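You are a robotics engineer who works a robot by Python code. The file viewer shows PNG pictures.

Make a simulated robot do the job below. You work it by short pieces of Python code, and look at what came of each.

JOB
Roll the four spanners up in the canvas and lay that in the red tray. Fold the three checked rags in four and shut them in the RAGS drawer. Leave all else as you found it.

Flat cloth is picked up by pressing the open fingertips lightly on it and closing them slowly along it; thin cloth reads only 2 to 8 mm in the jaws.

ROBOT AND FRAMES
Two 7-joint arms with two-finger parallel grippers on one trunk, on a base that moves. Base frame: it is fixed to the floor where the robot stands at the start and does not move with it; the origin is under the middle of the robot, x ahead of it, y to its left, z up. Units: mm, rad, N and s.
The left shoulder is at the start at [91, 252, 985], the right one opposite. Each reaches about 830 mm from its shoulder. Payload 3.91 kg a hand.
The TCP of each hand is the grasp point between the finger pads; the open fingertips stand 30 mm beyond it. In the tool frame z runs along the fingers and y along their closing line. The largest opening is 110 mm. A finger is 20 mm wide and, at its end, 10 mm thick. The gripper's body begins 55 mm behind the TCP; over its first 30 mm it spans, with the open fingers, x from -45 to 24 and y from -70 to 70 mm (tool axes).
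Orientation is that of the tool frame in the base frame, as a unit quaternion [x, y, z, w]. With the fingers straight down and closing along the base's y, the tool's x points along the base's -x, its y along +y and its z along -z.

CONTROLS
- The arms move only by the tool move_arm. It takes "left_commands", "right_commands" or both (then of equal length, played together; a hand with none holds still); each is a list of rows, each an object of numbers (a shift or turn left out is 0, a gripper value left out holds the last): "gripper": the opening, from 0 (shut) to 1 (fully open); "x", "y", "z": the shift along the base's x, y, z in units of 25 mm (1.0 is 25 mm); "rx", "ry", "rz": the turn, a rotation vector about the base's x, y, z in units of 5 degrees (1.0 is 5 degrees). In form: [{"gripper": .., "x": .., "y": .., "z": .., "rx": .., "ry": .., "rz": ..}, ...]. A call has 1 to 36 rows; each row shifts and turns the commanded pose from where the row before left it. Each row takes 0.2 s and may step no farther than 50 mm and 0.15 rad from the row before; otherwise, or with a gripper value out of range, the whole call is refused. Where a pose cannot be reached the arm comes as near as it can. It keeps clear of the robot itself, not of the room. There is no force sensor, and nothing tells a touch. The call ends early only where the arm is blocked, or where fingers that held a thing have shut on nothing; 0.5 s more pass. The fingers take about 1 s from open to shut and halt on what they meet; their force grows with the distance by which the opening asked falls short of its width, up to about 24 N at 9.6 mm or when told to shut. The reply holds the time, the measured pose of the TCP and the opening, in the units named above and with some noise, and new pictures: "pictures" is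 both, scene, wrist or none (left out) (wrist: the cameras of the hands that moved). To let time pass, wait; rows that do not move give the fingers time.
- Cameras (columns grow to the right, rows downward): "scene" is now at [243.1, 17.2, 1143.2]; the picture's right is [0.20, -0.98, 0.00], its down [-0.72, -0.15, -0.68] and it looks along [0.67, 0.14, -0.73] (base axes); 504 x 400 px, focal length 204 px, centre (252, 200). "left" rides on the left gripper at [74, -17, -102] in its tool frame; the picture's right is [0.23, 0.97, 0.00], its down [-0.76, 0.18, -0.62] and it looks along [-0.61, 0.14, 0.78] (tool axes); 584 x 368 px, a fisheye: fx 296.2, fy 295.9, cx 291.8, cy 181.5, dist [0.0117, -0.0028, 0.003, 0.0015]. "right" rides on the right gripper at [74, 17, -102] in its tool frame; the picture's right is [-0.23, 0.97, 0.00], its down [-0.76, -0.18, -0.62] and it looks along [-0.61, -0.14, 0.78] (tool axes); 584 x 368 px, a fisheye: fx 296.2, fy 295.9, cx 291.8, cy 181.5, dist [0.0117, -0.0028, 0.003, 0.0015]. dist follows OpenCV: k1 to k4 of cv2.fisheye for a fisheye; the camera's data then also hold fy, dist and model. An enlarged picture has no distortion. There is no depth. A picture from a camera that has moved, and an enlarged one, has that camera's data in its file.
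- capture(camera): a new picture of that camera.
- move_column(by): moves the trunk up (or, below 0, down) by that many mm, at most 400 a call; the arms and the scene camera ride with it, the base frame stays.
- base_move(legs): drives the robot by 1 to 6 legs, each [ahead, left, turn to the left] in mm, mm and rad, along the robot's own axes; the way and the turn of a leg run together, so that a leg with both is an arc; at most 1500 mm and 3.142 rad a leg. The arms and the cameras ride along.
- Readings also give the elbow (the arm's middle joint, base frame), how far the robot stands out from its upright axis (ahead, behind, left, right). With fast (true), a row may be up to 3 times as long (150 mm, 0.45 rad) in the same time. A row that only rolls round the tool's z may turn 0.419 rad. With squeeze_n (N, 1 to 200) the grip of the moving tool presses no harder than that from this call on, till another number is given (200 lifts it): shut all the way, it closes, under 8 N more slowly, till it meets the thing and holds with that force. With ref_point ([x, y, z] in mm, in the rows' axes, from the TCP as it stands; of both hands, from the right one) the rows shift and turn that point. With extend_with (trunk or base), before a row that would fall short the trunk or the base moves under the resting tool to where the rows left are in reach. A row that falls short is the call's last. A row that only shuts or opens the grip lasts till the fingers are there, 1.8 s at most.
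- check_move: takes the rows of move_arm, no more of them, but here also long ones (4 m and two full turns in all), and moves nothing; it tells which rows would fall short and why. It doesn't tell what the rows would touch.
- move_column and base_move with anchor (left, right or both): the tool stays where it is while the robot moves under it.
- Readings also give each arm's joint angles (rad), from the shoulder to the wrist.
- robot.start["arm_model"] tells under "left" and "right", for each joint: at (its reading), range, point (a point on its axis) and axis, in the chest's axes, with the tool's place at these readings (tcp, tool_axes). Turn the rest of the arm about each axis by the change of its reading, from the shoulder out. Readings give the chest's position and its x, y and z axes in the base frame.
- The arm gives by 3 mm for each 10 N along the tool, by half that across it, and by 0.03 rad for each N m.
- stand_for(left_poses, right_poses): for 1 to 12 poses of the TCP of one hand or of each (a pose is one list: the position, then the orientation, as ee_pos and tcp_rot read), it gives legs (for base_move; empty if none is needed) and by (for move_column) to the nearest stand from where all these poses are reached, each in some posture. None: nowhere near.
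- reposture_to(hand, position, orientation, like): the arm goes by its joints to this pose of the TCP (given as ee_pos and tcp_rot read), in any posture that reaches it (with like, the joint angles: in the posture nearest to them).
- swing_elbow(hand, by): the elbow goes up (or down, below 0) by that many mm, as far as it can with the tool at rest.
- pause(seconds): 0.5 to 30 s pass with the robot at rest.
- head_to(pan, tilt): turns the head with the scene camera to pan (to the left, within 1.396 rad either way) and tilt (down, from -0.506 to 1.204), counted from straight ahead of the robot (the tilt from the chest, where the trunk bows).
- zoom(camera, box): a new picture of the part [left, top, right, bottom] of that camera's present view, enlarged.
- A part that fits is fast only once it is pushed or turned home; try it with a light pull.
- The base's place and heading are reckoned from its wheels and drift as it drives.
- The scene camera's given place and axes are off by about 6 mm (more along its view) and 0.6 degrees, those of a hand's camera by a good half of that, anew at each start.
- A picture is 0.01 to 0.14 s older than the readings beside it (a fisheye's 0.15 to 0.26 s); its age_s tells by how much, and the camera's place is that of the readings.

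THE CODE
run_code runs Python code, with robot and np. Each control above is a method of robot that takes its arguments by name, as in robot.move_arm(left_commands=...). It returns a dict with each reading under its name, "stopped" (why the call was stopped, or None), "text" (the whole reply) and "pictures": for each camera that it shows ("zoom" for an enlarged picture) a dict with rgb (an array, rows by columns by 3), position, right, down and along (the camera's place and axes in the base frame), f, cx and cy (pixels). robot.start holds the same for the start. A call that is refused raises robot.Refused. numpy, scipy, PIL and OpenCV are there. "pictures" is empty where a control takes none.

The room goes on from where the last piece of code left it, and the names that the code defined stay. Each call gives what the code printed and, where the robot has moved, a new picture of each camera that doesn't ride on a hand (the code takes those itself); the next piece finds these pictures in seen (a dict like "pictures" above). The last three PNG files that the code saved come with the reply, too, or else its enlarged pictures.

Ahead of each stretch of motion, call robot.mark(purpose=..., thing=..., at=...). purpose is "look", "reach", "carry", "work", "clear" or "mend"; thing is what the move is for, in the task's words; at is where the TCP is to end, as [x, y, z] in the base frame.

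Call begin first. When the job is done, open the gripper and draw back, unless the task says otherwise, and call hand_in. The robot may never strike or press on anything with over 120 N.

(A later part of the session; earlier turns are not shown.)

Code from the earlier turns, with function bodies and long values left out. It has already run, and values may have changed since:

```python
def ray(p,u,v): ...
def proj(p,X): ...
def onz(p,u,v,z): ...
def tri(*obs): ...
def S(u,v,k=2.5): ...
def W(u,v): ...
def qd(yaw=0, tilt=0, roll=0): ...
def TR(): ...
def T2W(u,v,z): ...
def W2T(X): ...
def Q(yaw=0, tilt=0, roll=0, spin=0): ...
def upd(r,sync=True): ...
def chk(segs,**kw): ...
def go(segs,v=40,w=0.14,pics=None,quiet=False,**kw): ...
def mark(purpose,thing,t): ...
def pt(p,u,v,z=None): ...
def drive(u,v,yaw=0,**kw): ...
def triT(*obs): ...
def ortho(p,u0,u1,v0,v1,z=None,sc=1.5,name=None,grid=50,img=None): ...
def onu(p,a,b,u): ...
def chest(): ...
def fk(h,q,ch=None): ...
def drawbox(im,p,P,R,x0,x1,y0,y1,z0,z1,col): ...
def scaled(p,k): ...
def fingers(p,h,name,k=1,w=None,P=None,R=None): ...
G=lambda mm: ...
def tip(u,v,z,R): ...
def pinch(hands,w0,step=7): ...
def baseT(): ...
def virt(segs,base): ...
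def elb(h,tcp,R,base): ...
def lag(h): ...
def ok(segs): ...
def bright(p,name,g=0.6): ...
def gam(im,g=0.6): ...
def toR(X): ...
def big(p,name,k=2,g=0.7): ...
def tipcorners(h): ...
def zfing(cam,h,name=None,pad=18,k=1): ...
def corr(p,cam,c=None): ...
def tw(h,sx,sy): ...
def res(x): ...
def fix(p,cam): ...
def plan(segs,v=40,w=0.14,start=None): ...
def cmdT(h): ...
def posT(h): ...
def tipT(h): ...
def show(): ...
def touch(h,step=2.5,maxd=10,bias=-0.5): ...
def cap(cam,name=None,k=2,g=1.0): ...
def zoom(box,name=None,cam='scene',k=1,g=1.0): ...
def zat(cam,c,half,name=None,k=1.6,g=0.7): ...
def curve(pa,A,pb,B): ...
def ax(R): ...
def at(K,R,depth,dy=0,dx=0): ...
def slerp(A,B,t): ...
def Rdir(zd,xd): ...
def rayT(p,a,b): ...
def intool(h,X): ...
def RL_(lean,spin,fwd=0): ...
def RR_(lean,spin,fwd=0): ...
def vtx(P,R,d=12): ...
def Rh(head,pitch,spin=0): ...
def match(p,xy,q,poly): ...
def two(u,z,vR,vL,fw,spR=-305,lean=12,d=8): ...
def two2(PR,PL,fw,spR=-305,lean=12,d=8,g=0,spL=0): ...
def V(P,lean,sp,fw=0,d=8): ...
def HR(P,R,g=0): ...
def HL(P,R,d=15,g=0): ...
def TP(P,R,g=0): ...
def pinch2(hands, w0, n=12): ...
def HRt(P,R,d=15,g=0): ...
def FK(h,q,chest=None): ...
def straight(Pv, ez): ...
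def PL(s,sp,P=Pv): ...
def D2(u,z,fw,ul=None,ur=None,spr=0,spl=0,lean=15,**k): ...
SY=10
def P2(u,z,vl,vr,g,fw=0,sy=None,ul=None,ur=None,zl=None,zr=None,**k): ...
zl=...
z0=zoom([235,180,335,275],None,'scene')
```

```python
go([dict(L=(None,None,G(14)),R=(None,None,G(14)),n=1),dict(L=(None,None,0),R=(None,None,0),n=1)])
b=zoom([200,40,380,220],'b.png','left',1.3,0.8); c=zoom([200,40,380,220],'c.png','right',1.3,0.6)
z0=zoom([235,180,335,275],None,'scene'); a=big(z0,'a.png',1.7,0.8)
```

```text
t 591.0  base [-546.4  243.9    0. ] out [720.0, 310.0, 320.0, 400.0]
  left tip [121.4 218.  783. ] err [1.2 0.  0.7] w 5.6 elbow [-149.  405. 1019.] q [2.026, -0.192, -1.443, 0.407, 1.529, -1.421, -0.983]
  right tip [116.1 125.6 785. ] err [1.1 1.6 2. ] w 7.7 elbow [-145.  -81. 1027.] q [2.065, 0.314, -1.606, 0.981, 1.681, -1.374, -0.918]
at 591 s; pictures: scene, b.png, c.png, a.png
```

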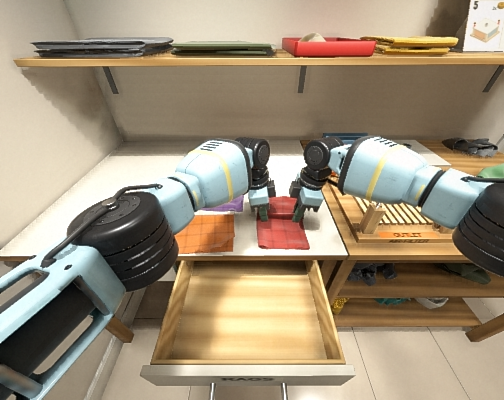

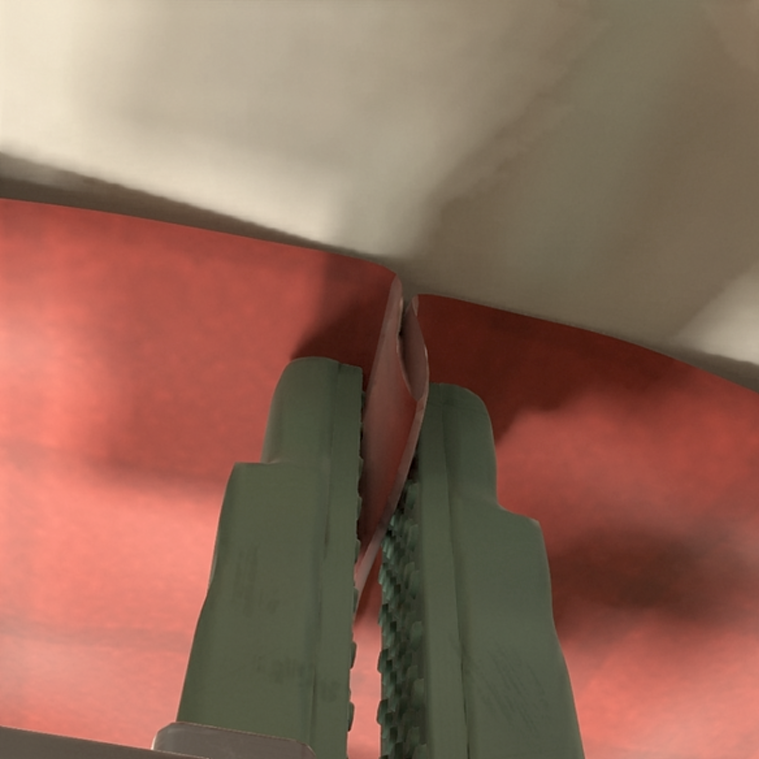

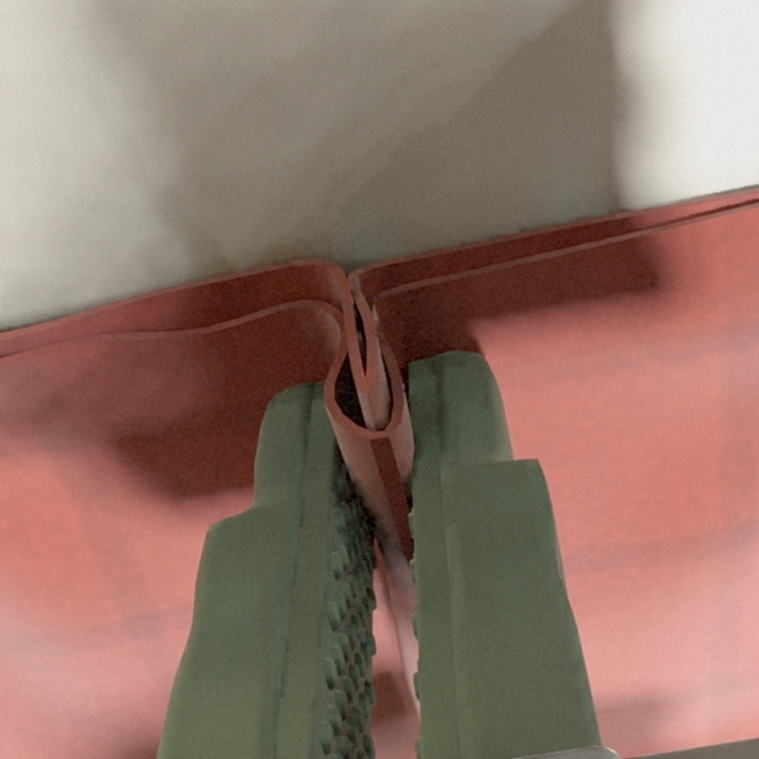

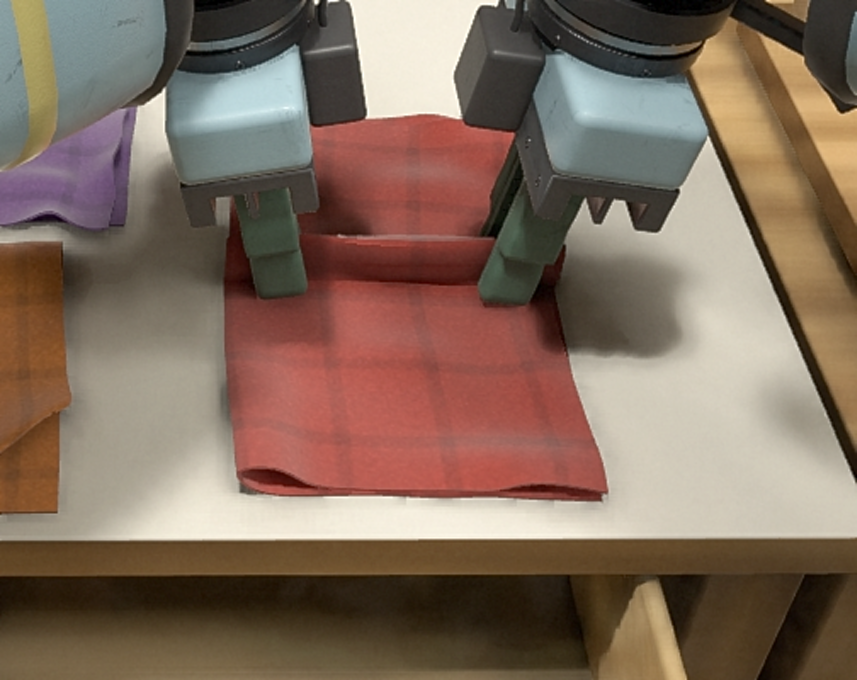

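```python
mark('carry','red rag, folded in four: to the RAGS drawer',tip(-150,127,672,RR_(SY,-180,0)))
s=[P2(0,0,218,124,0,ul=120,ur=115,zl=815,zr=816,v=10),P2(0,0,218.5,123.5,0,ul=114,ur=111,zl=870,zr=871,v=18),P2(0,0,218.5,123.5,0,ul=90,ur=89,zl=912,zr=913,v=22)]
t=ok(s); print(t[:300])
if t.startswith('every'):
    go(s)
    b=cap('left','b.png',1.6,0.8); c=cap('right','c.png',1.6,0.8)
    z0=zoom([225,150,345,275],None,'scene'); a=big(z0,'a.png',1.7,0.8)
```

```text
every row is in reach
t 593.7  base [-546.4  243.9    0. ] out [690.0, 310.0, 310.0, 420.0]
  left tip [ 91.7 219.3 910.9] err [ 1.6  0.9 -1.1] w 5.5 elbow [-138.  460. 1082.] q [2.199, -0.026, -1.408, 0.792, 1.62, -1.595, -0.735]
  right tip [ 90.7 125.5 912.7] err [ 1.7  2.  -0.2] w 6.4 elbow [-154. -104. 1095.] q [2.258, 0.389, -1.562, 1.15, 1.773, -1.545, -0.798]
at 595 s; pictures: scene, b.png, c.png, a.png
```

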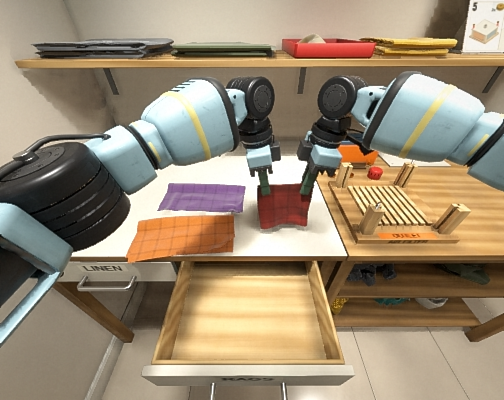

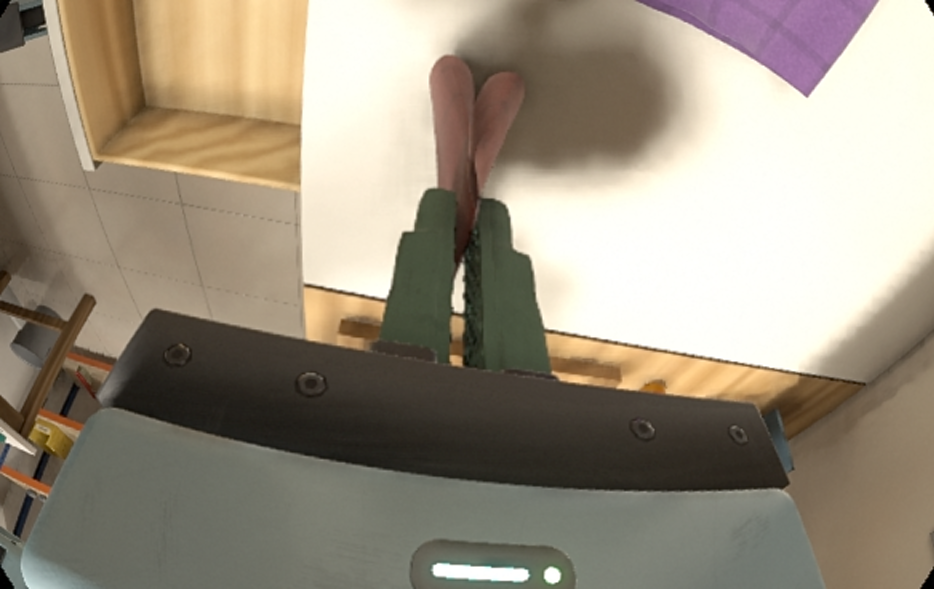

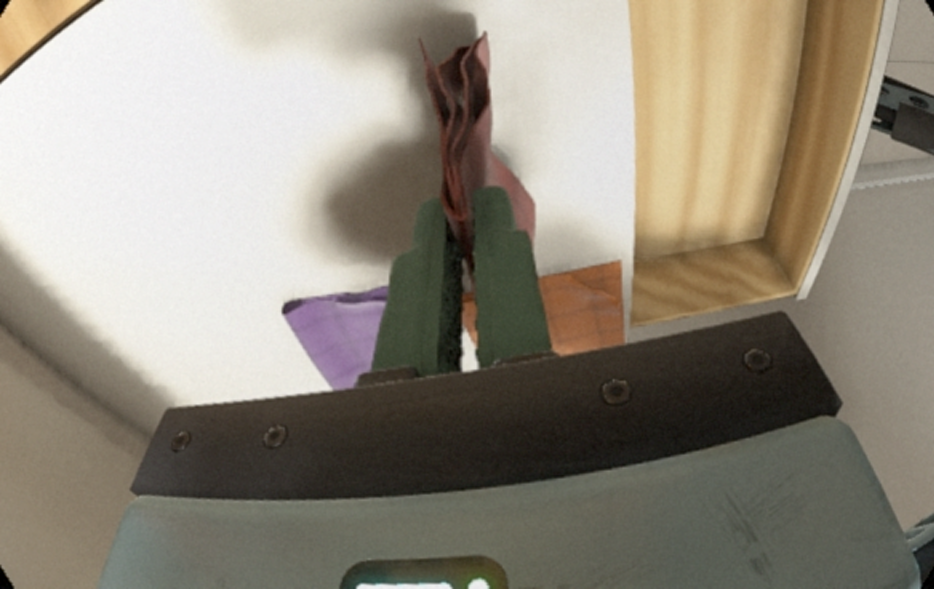

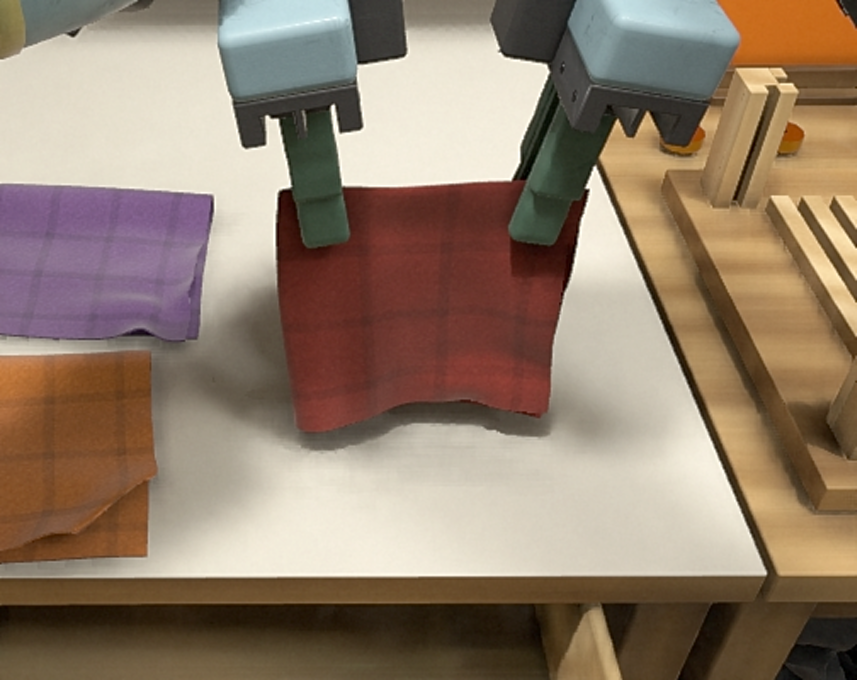

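```python
VL,VR=225.5,130.5
s=[P2(10,912,222,127,0,v=26),P2(-33,890,VL,VR,0,v=22),P2(-35,800,VL,VR,0,v=26),P2(-38,770,VL,VR,0,v=18),P2(-60,758,VL,VR,0,v=14),P2(-85,746,VL,VR,0,v=14)]
t=ok(s); print(t[:300])
if t.startswith('every'):
    go(s)
    b=cap('left','b.png',1.6,0.8); c=cap('right','c.png',1.6,0.8)
    z0=zoom([200,220,350,370],None,'scene'); a=big(z0,'a.png',1.7,0.8)
```

```text
every row is in reach
t 598.8  base [-546.4  243.9    0. ] out [520.0, 310.0, 370.0, 500.0]
  left tip [-83.9 225.  745.6] err [ 0.9 -0.5 -0.4] w 5.5 elbow [-150.  564.  979.] q [1.899, 0.29, -1.574, 1.735, 1.347, -1.365, -0.117]
  right tip [-83.7 132.1 746.9] err [1.2 1.6 0.9] w 6.4 elbow [-195. -191. 1021.] q [2.025, 0.677, -1.733, 1.958, 1.443, -1.222, -0.274]
at 599 s; pictures: scene, b.png, c.png, a.png
```

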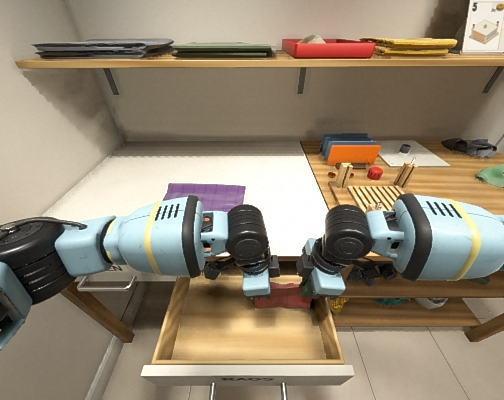

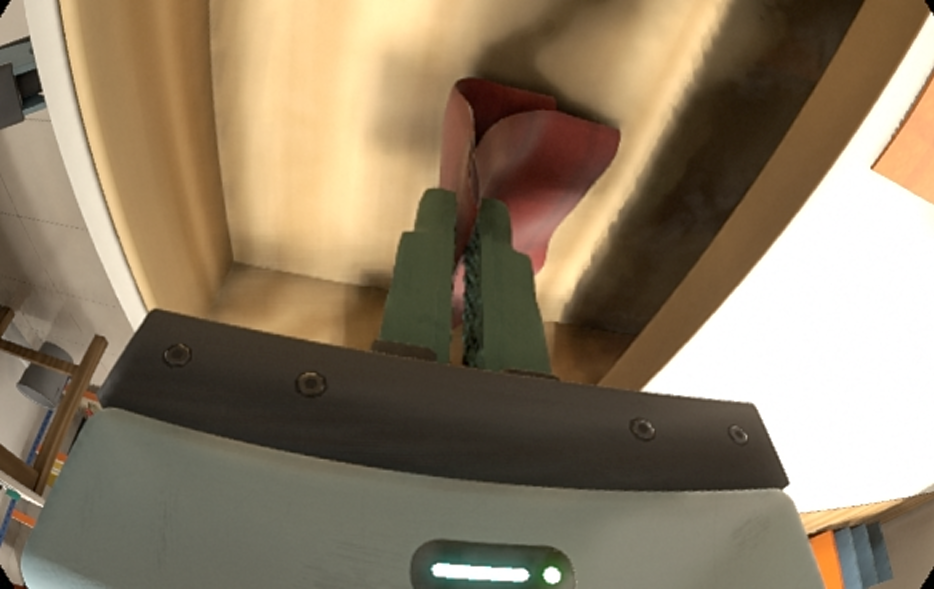

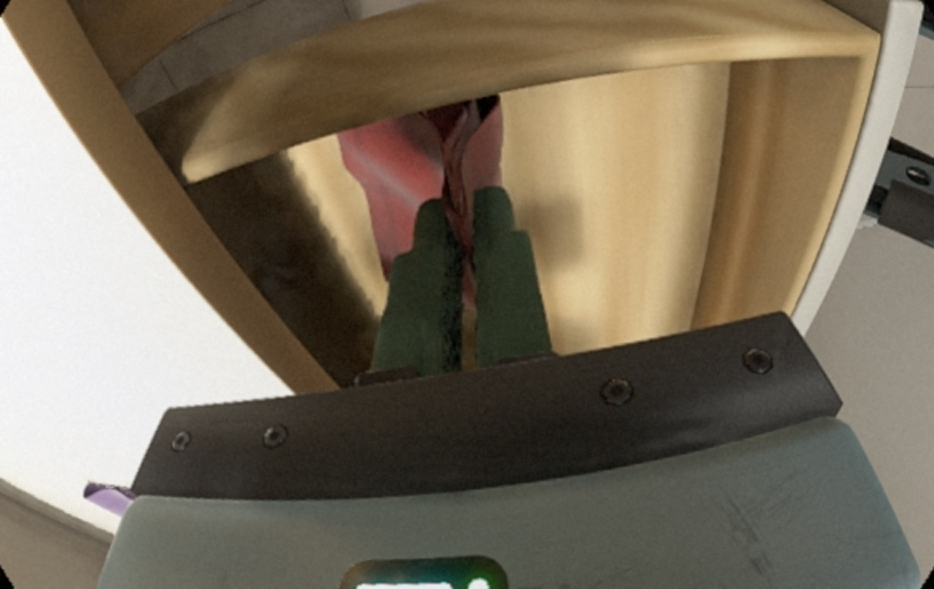

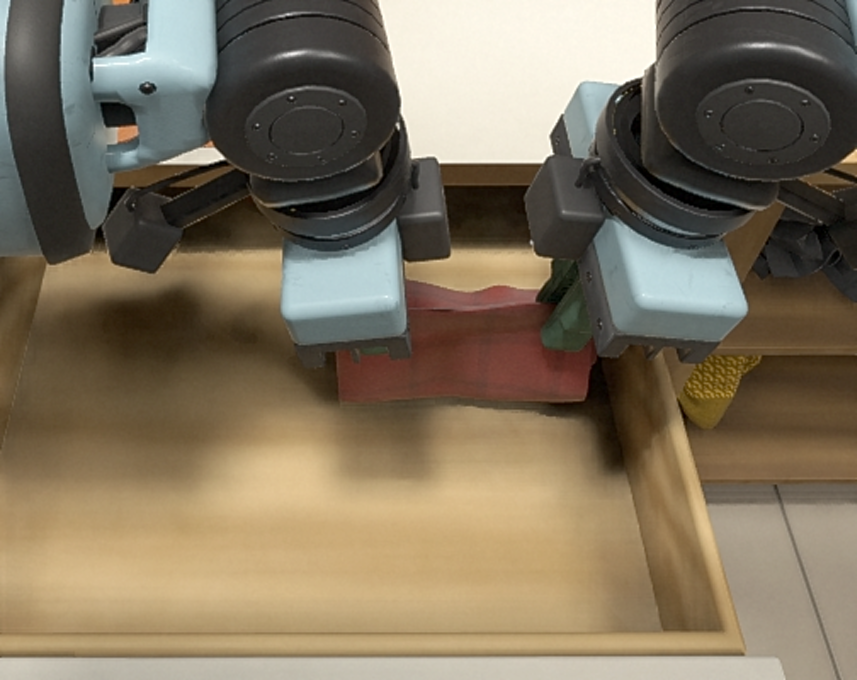

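```python
s=[P2(-120,722,VL,VR,0,v=14),P2(-142,697,VL,VR,0,v=14),P2(-150,681,VL,VR,0,v=10)]
t=ok(s); print(t[:300])
if t.startswith('every'):
    go(s)
    b=cap('left','b.png',1.6,0.8); c=cap('right','c.png',1.6,0.8)
    z0=zoom([200,240,370,400],None,'scene'); a=big(z0,'a.png',1.7,0.8)
```

```text
every row is in reach
t 601.4  base [-546.4  243.9    0. ] out [470.0, 310.0, 380.0, 520.0]
  left tip [-149.6  225.8  680.5] err [ 0.3  0.3 -0.5] w 5.5 elbow [-164.  569.  941.] q [1.784, 0.304, -1.691, 1.876, 1.168, -1.29, 0.051]
  right tip [-148.9  132.8  681.5] err [1.1 2.3 0.5] w 6.4 elbow [-209. -199.  983.] q [1.892, 0.702, -1.833, 2.101, 1.203, -1.141, -0.098]
at 601 s; pictures: scene, b.png, c.png, a.png
```

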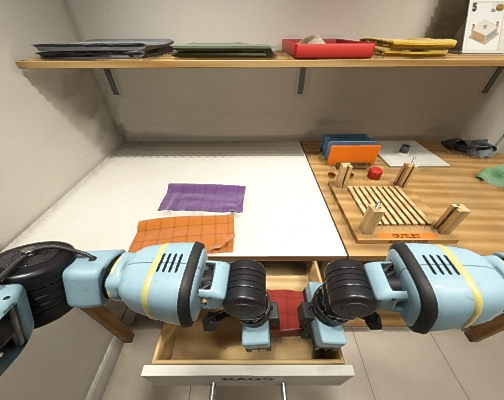

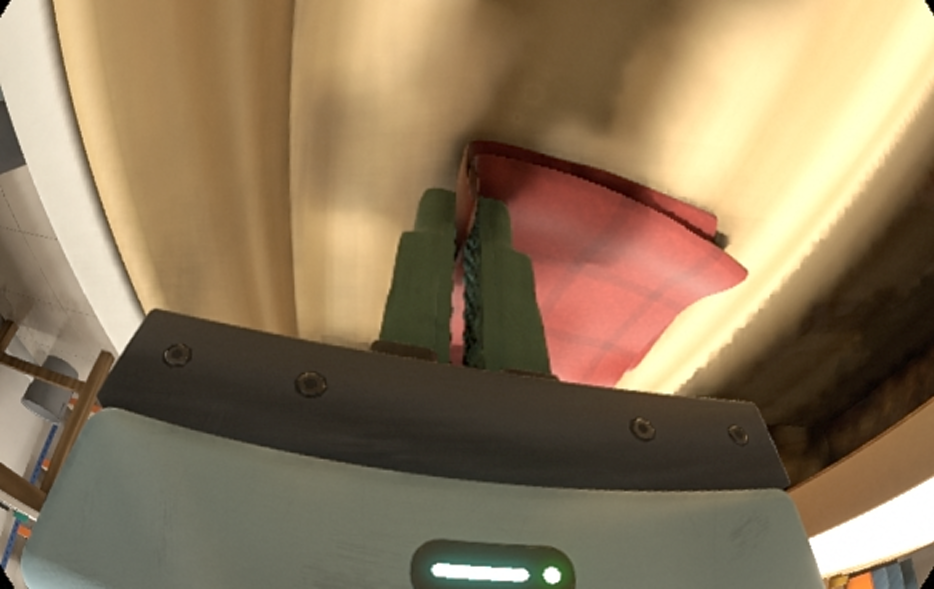

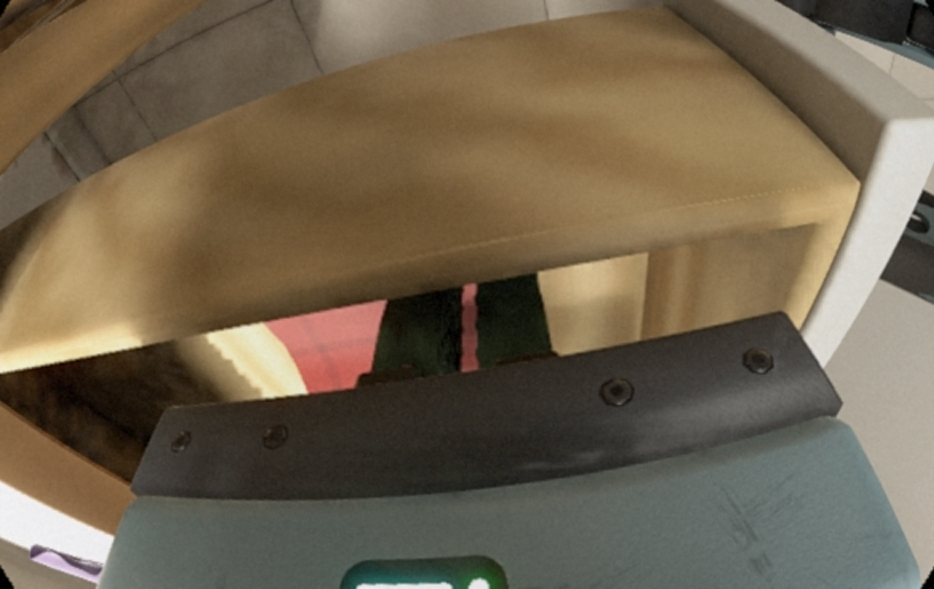

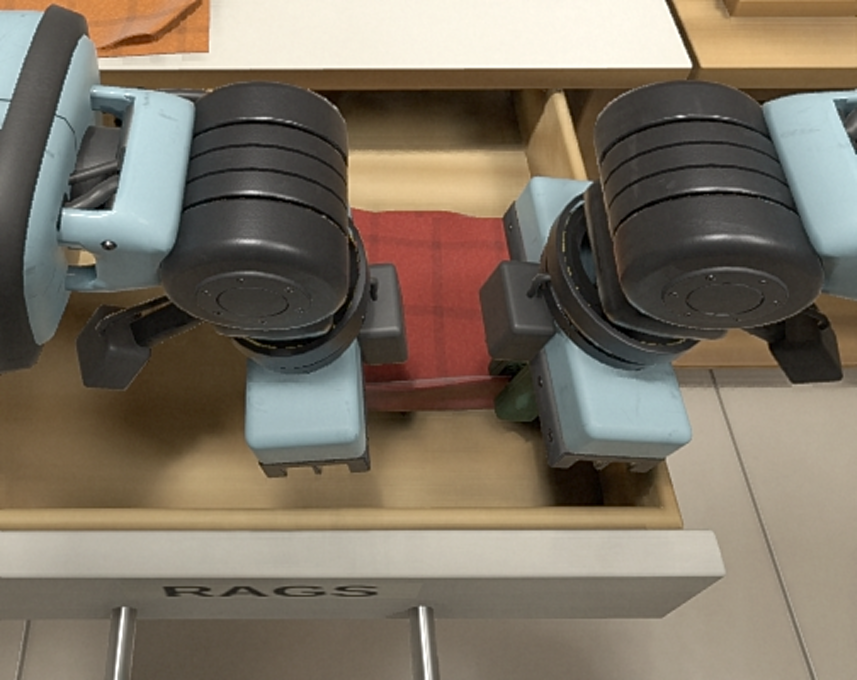

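```python
show()
s=[P2(-150,681,VL,VR,G(22),n=1),P2(-174,685,VL,VR,G(22),v=9),P2(-178,720,VL,VR,G(22),v=16),P2(-165,800,VL+10,VR,G(22),v=28),P2(-120,860,330,70,G(28),v=36)]
t=ok(s); print(t[:300])
if t.startswith('every'):
    mark('clear','red rag',tip(-120,70,860,RR_(SY,-180,0)))
    go(s)
    b=cap('left','b.png',1.6,0.8)
    z0=zoom([200,240,370,400],None,'scene'); a=big(z0,'a.png',1.7,0.8)
    ortho(z0,-215,10,85,300,z=662,sc=3,name='o.png');
```

```text
t 601.4  base [-546.4  243.9    0. ] out [470.0, 310.0, 380.0, 520.0]
  left tip [-149.6  225.8  680.5] err [ 0.3  0.3 -0.5] w 5.5 elbow [-164.  569.  941.] q [1.784, 0.304, -1.691, 1.876, 1.168, -1.29, 0.051]
  right tip [-148.9  132.8  681.5] err [1.1 2.3 0.5] w 6.4 elbow [-209. -199.  983.] q [1.892, 0.702, -1.833, 2.101, 1.203, -1.141, -0.098]
every row is in reach
t 604.8  base [-546.4  243.9    0. ] out [480.0, 310.0, 490.0, 560.0]
  left tip [-119.7  330.4  860.4] err [0.1 0.5 0.4] w 28.5 elbow [-182.  670. 1037.] q [2.051, 0.627, -1.41, 2.096, 1.578, -1.522, -0.101]
  right tip [-119.    71.5  861.4] err [1.  1.4 1.4] w 28.4 elbow [-247. -252. 1071.] q [2.197, 0.922, -1.583, 2.176, 1.676, -1.41, -0.319]
at 605 s; pictures: scene, b.png, a.png, o.png
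```

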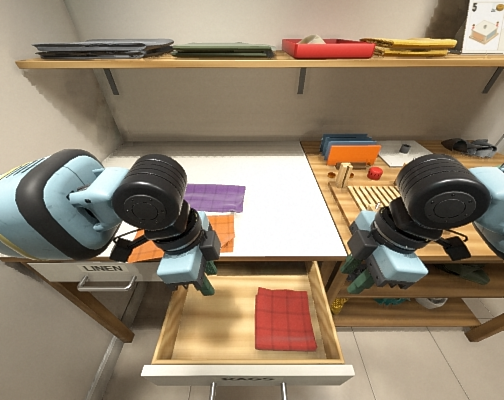

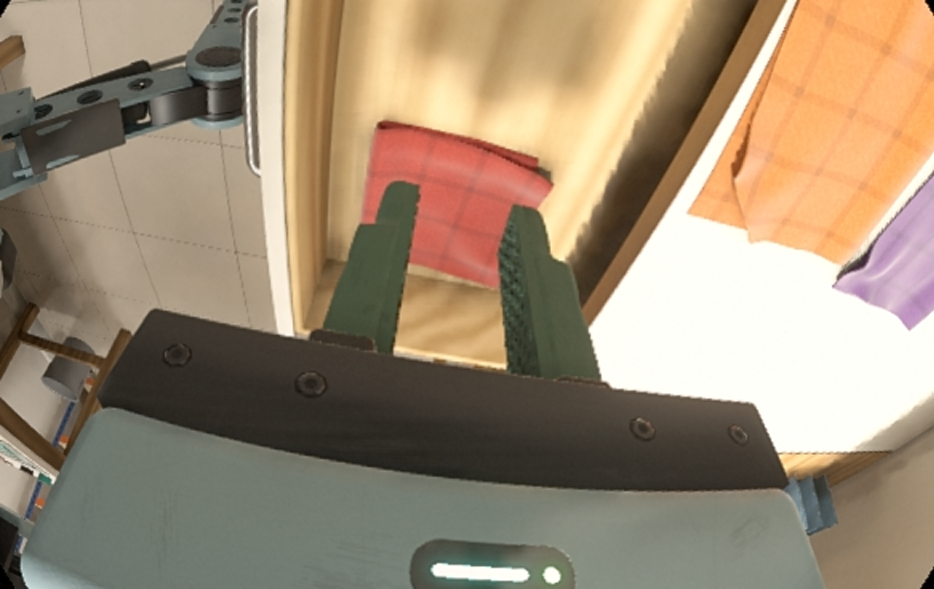

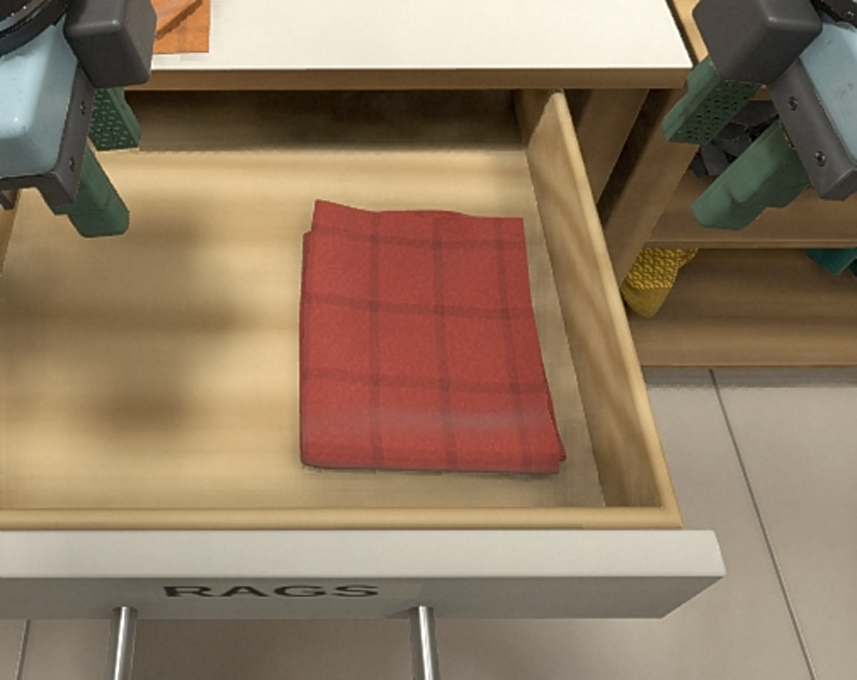

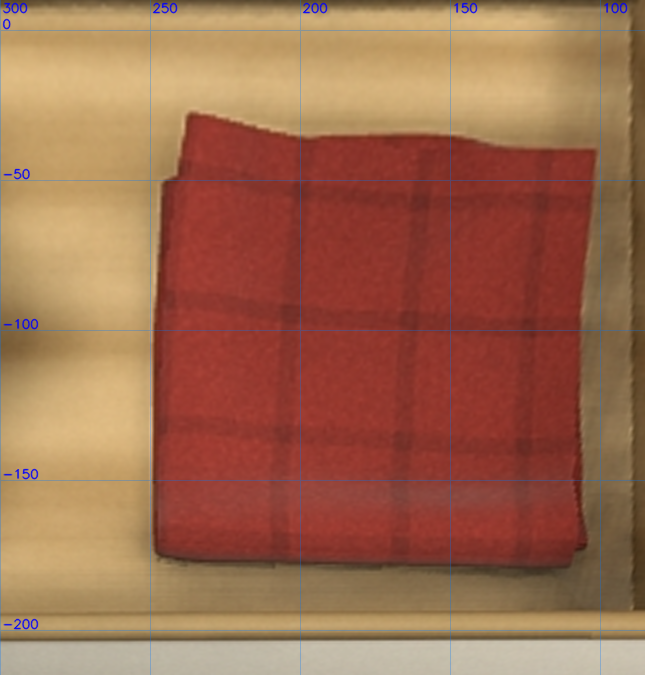

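```python
b=zoom([410,10,580,180],'b.png','left',1.6,0.9)
z0=zoom([115,200,245,275],None,'scene'); a=big(z0,'a.png',1.9,0.8)
q=cap('left'); ortho(q,-60,170,280,620,z=782,sc=2.6,name='o.png');
```

```text
at 605 s; pictures: b.png, a.png, o.png
```

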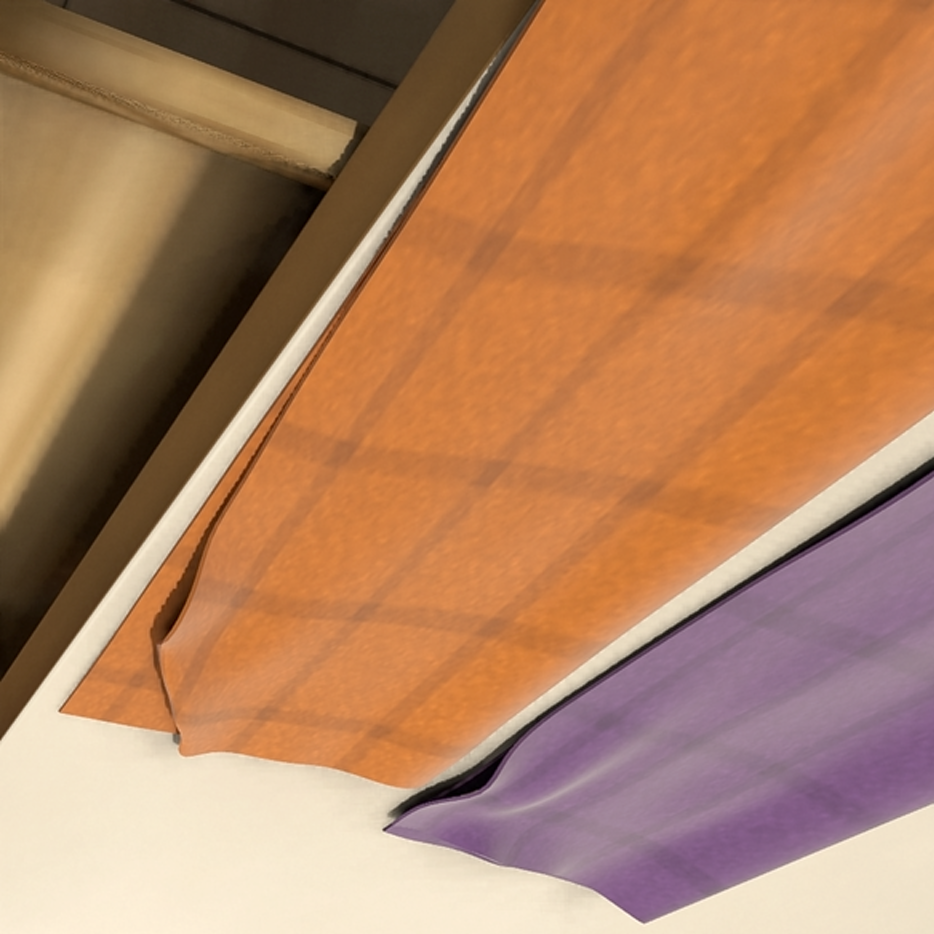

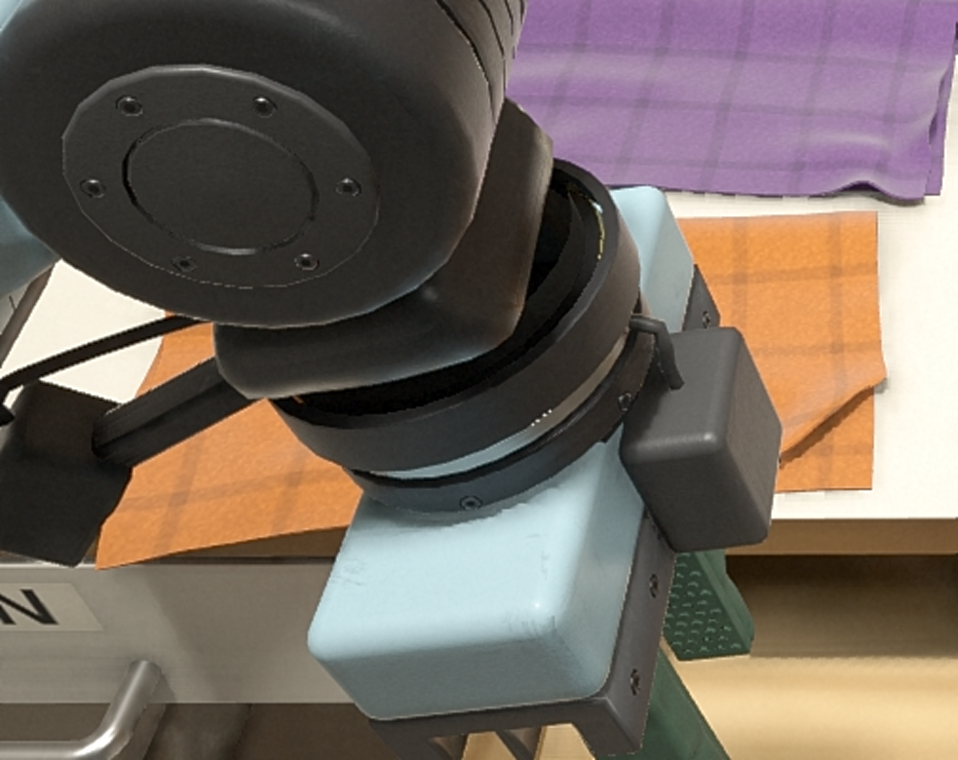

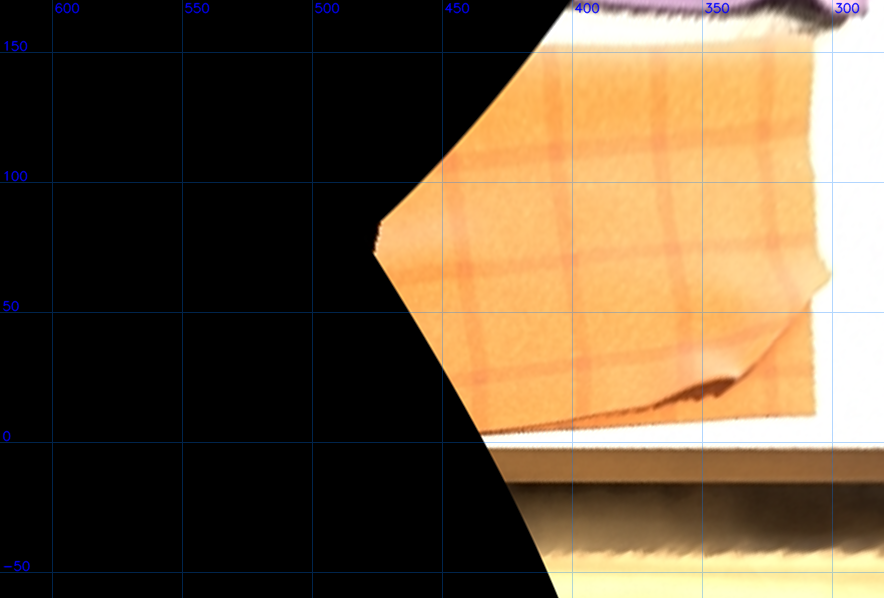

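```python
print('TL',pt(a,97,568,779),pt(a,97,568,775),'edge',pt(a,900,519,779))
K=np.array([-24.,561,779])
Rg=Rh(-50,15,-90); print(ax(Rg).round(2))
pre=at(K+[0,0,6],Rg,-35)
s=[dict(L=TP((-105,470,850),RL_(40,225,15),G(26))),dict(L=(pre,Rg,G(26)))]
s2=[dict(L=(at(K,Rg,14),Rg,G(26))),dict(L=HL((-20,540,900),Rh(-55,25,-80),14)),dict(L=HL((-10,420,1080),Rh(-70,50,-50),14)),dict(L=HL((0,340,1180),RL_(20,0,8),14))]
print(ok(s)[:400]); print(ok(s+s2)[:600])
```

```text
TL [-25.6 564.1 779. ] [-23.  566.9 775. ] edge [ -6.3 292.9 779. ]
[[ 0.77  0.64  0.  ]
 [ 0.17 -0.2   0.97]
 [ 0.62 -0.74 -0.26]]
every row is in reach
left hand would fall short: row 8 (row 8: joint 6, 7 at its end (1 is at the shoulder); short by 66.0 mm and 0.646 rad; another posture of the arm reaches the last pose; with extend_with the robot looks for a place from which the rows are in reach)
at 605 s; pictures: scene
```

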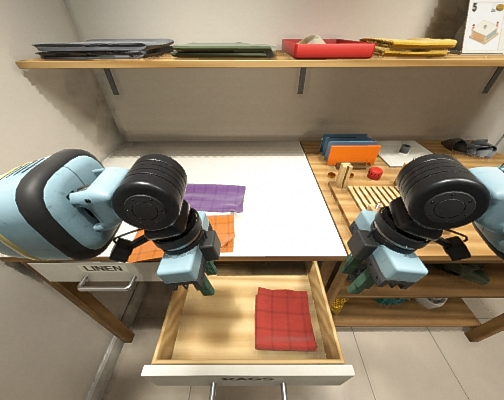

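```python
for hd,pi_ in [(-20,35),(-30,35),(-40,30),(-10,45),(-25,20)]:
    s2=[dict(L=(at(K,Rg,14),Rg,G(26))),dict(L=HL((-20,530,880),Rh(hd,pi_,-80),14)),dict(L=HL((-15,430,1060),Rh(-40,55,-40),14)),dict(L=HL((-10,340,1175),RL_(20,0,12),14))]
    print(hd,pi_,ok(s+s2)[:200])
```

```text
-20 35 left hand would fall short: row 9 (row 9: joint 7 at its end (1 is at the shoulder); short by 55.0 mm and 0.593 rad; another posture of the arm reaches the last pose; with extend_with the robot looks 
-30 35 left hand would fall short: row 8 (row 8: joint 7 at its end (1 is at the shoulder); short by 55.0 mm and 0.593 rad; another posture of the arm reaches the last pose; with extend_with the robot looks 
-40 30 left hand would fall short: row 8 (row 8: joint 7 at its end (1 is at the shoulder); short by 55.0 mm and 0.593 rad; another posture of the arm reaches the last pose; with extend_with the robot looks 
-10 45 left hand would fall short: row 9 (row 9: joint 7 at its end (1 is at the shoulder); short by 55.0 mm and 0.593 rad; another posture of the arm reaches the last pose; with extend_with the robot looks 
-25 20 left hand would fall short: row 9 (row 9: joint 7 at its end (1 is at the shoulder); short by 56.0 mm and 0.593 rad; another posture of the arm reaches the last pose; with extend_with the robot looks
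at 605 s; pictures: scene
```

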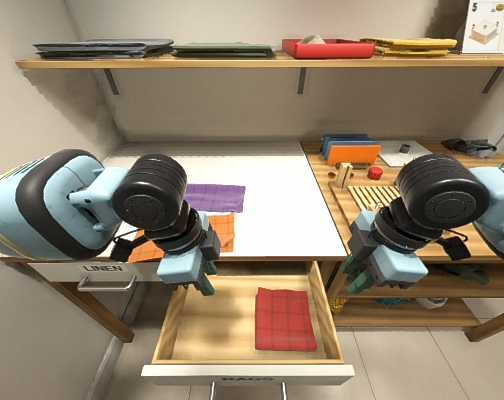

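```python
Rg=Rh(-50,15,90); print(ax(Rg).round(2))
pre=at(K+[0,0,4],Rg,-30)
s=[dict(L=TP((-105,480,850),RL_(42,135,15),G(26))),dict(L=(pre,Rg,G(26)))]
s2=[dict(L=(at(K,Rg,14),Rg,G(26))),dict(L=HL((-20,540,900),Rh(-55,25,100),14)),dict(L=HL((-10,420,1080),Rh(-70,50,130),14)),dict(L=HL((0,340,1180),RL_(20,180,8),14))]
t=ok(s+s2); print(t[:600])
if t.startswith('every'):
    mark('mend','orange rag: take it up again to undo its tucked corner',at(K,Rg,14))
    go(s,v=36,w=0.145)
    b=zoom([190,0,410,220],'b.png','left',1.6,0.8)
    z0=zoom([95,225,165,280],None,'scene'); a=big(z0,'a.png',1.7,0.8)
```

```text
[[-0.77 -0.64  0.  ]
 [-0.17  0.2  -0.97]
 [ 0.62 -0.74 -0.26]]
every row is in reach
t 609.4  base [-546.4  243.9    0. ] out [520.0, 310.0, 640.0, 560.0]
  left tip [-42.3 584.5 790.7] err [0.2 1.2 0.1] w 25.5 elbow [-455.  821.  966.] q [0.382, 1.33, -0.267, 1.848, 2.871, -0.49, -0.262]
  right tip [-118.9   71.5  860.6] err [1.1 1.4 0.6] w 28.4 elbow [-246. -252. 1073.] q [2.217, 0.92, -1.604, 2.178, 1.681, -1.4, -0.318]
at 609 s; pictures: scene, b.png, a.png
```

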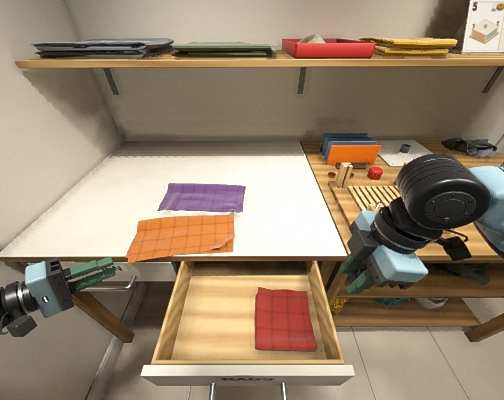

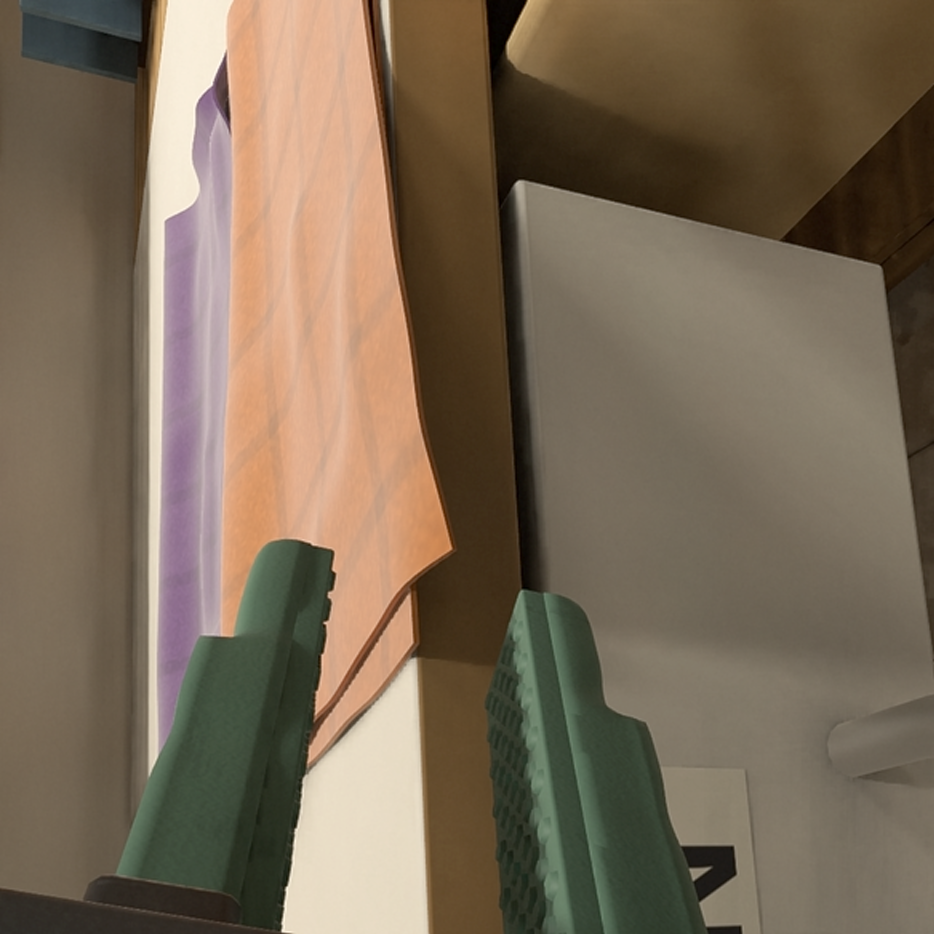

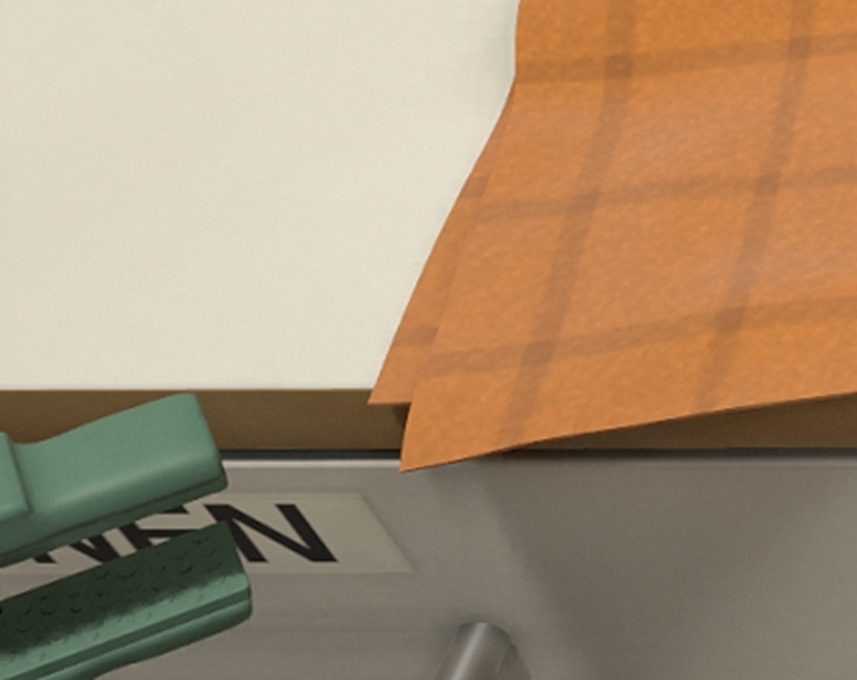

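```python
TL,e=triT((a,401,471),(b,455,549)); BL,e2=triT((a,369,404),(b,417,645)); print(TL,e,BL,e2)
print('edge',match(a,(330,390),b,[(418,660),(431,934)]), match(a,(250,390),b,[(418,660),(431,934)]))
print(match(a,(520,445),b,[(455,549),(421,420),(400,260)]))
print(intool('left',TL))
```

```text
[-25.7 564.9 777.1] [0.6, 0.6] [-11.2 577.5 779.3] [0.5, 0.5]
edge (np.float64(0.3), array([ -6.3, 588.9, 777.3]), array([421., 715.])) (np.float64(0.1), array([ -5.7, 606.5, 776.8]), array([425., 811.]))
(np.float64(0.1), array([-19.8, 542.9, 778.3]), array([428., 446.]))
[ 0.   6.4 28.4]
at 609 s; pictures: none, as the robot has not moved
```

```python
K=np.array([-26.,564,779.5])
s=[dict(L=(at(K,Rg,14,dx=2.5),Rg,G(24)),v=12)]
t=ok(s); print(t[:200])
go(s,quiet=True)
go([dict(L=(None,None,0))])
b=zoom([190,30,410,250],'b.png','left',1.6,0.8)
z0=zoom([95,225,165,280],None,'scene'); a=big(z0,'a.png',1.7,0.8)
```

```text
every row is in reach
t 611.3  base [-546.4  243.9    0. ] out [540.0, 310.0, 630.0, 560.0]
  left tip [-18.6 553.  775.6] err [ 0.6  1.  -0.2] w 1.8 elbow [-435.  805.  926.] q [0.607, 1.203, -0.436, 1.815, 2.611, -0.456, -0.063]
  right tip [-118.9   71.5  860.6] err [1.  1.4 0.6] w 28.4 elbow [-246. -252. 1073.] q [2.218, 0.92, -1.604, 2.178, 1.681, -1.4, -0.318]
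at 611 s; pictures: scene, b.png, a.png
```

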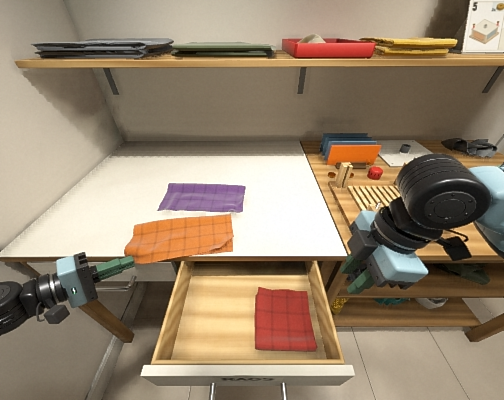

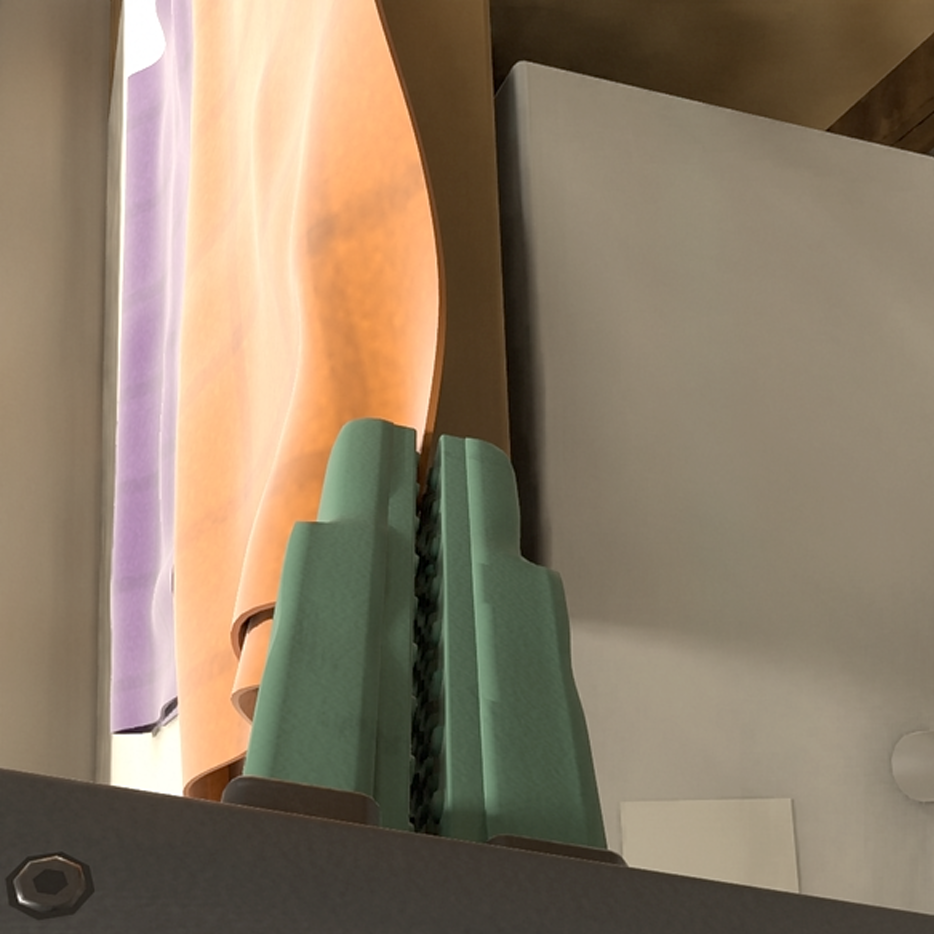

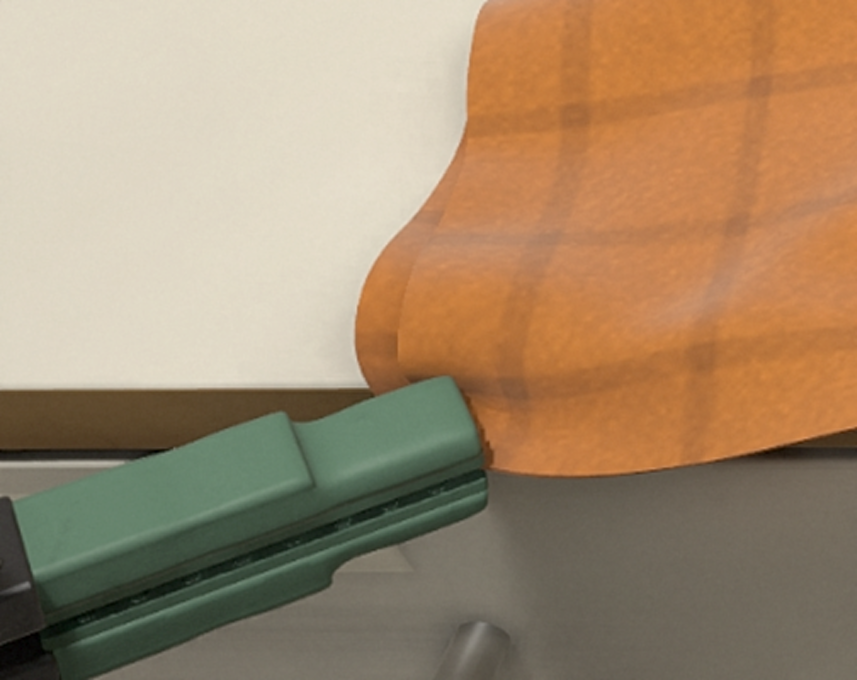

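```python
s=[dict(L=HL((-26,560,810),Rh(-50,16,90),14),v=12),dict(L=HL((-20,535,890),Rh(-52,25,100),14),v=24)]
t=ok(s); print(t[:200])
if t.startswith('every'):
    go(s)
    b=cap('left','b.png',1.6,0.8)
    z0=zoom([80,160,260,290],None,'scene'); a=big(z0,'a.png',1.8,0.8)
```

```text
every row is in reach
t 613.2  base [-546.4  243.9    0. ] out [540.0, 310.0, 650.0, 560.0]
  left tip [-11.6 526.3 883.8] err [ 0.6  1.2 -0.1] w 1.8 elbow [-409.  822.  996.] q [1.035, 1.377, -0.604, 2.028, 2.009, -0.522, 0.661]
  right tip [-119.    71.7  860.6] err [1.  1.6 0.6] w 28.4 elbow [-246. -252. 1073.] q [2.217, 0.92, -1.604, 2.178, 1.679, -1.4, -0.318]
at 613 s; pictures: scene, b.png, a.png
```

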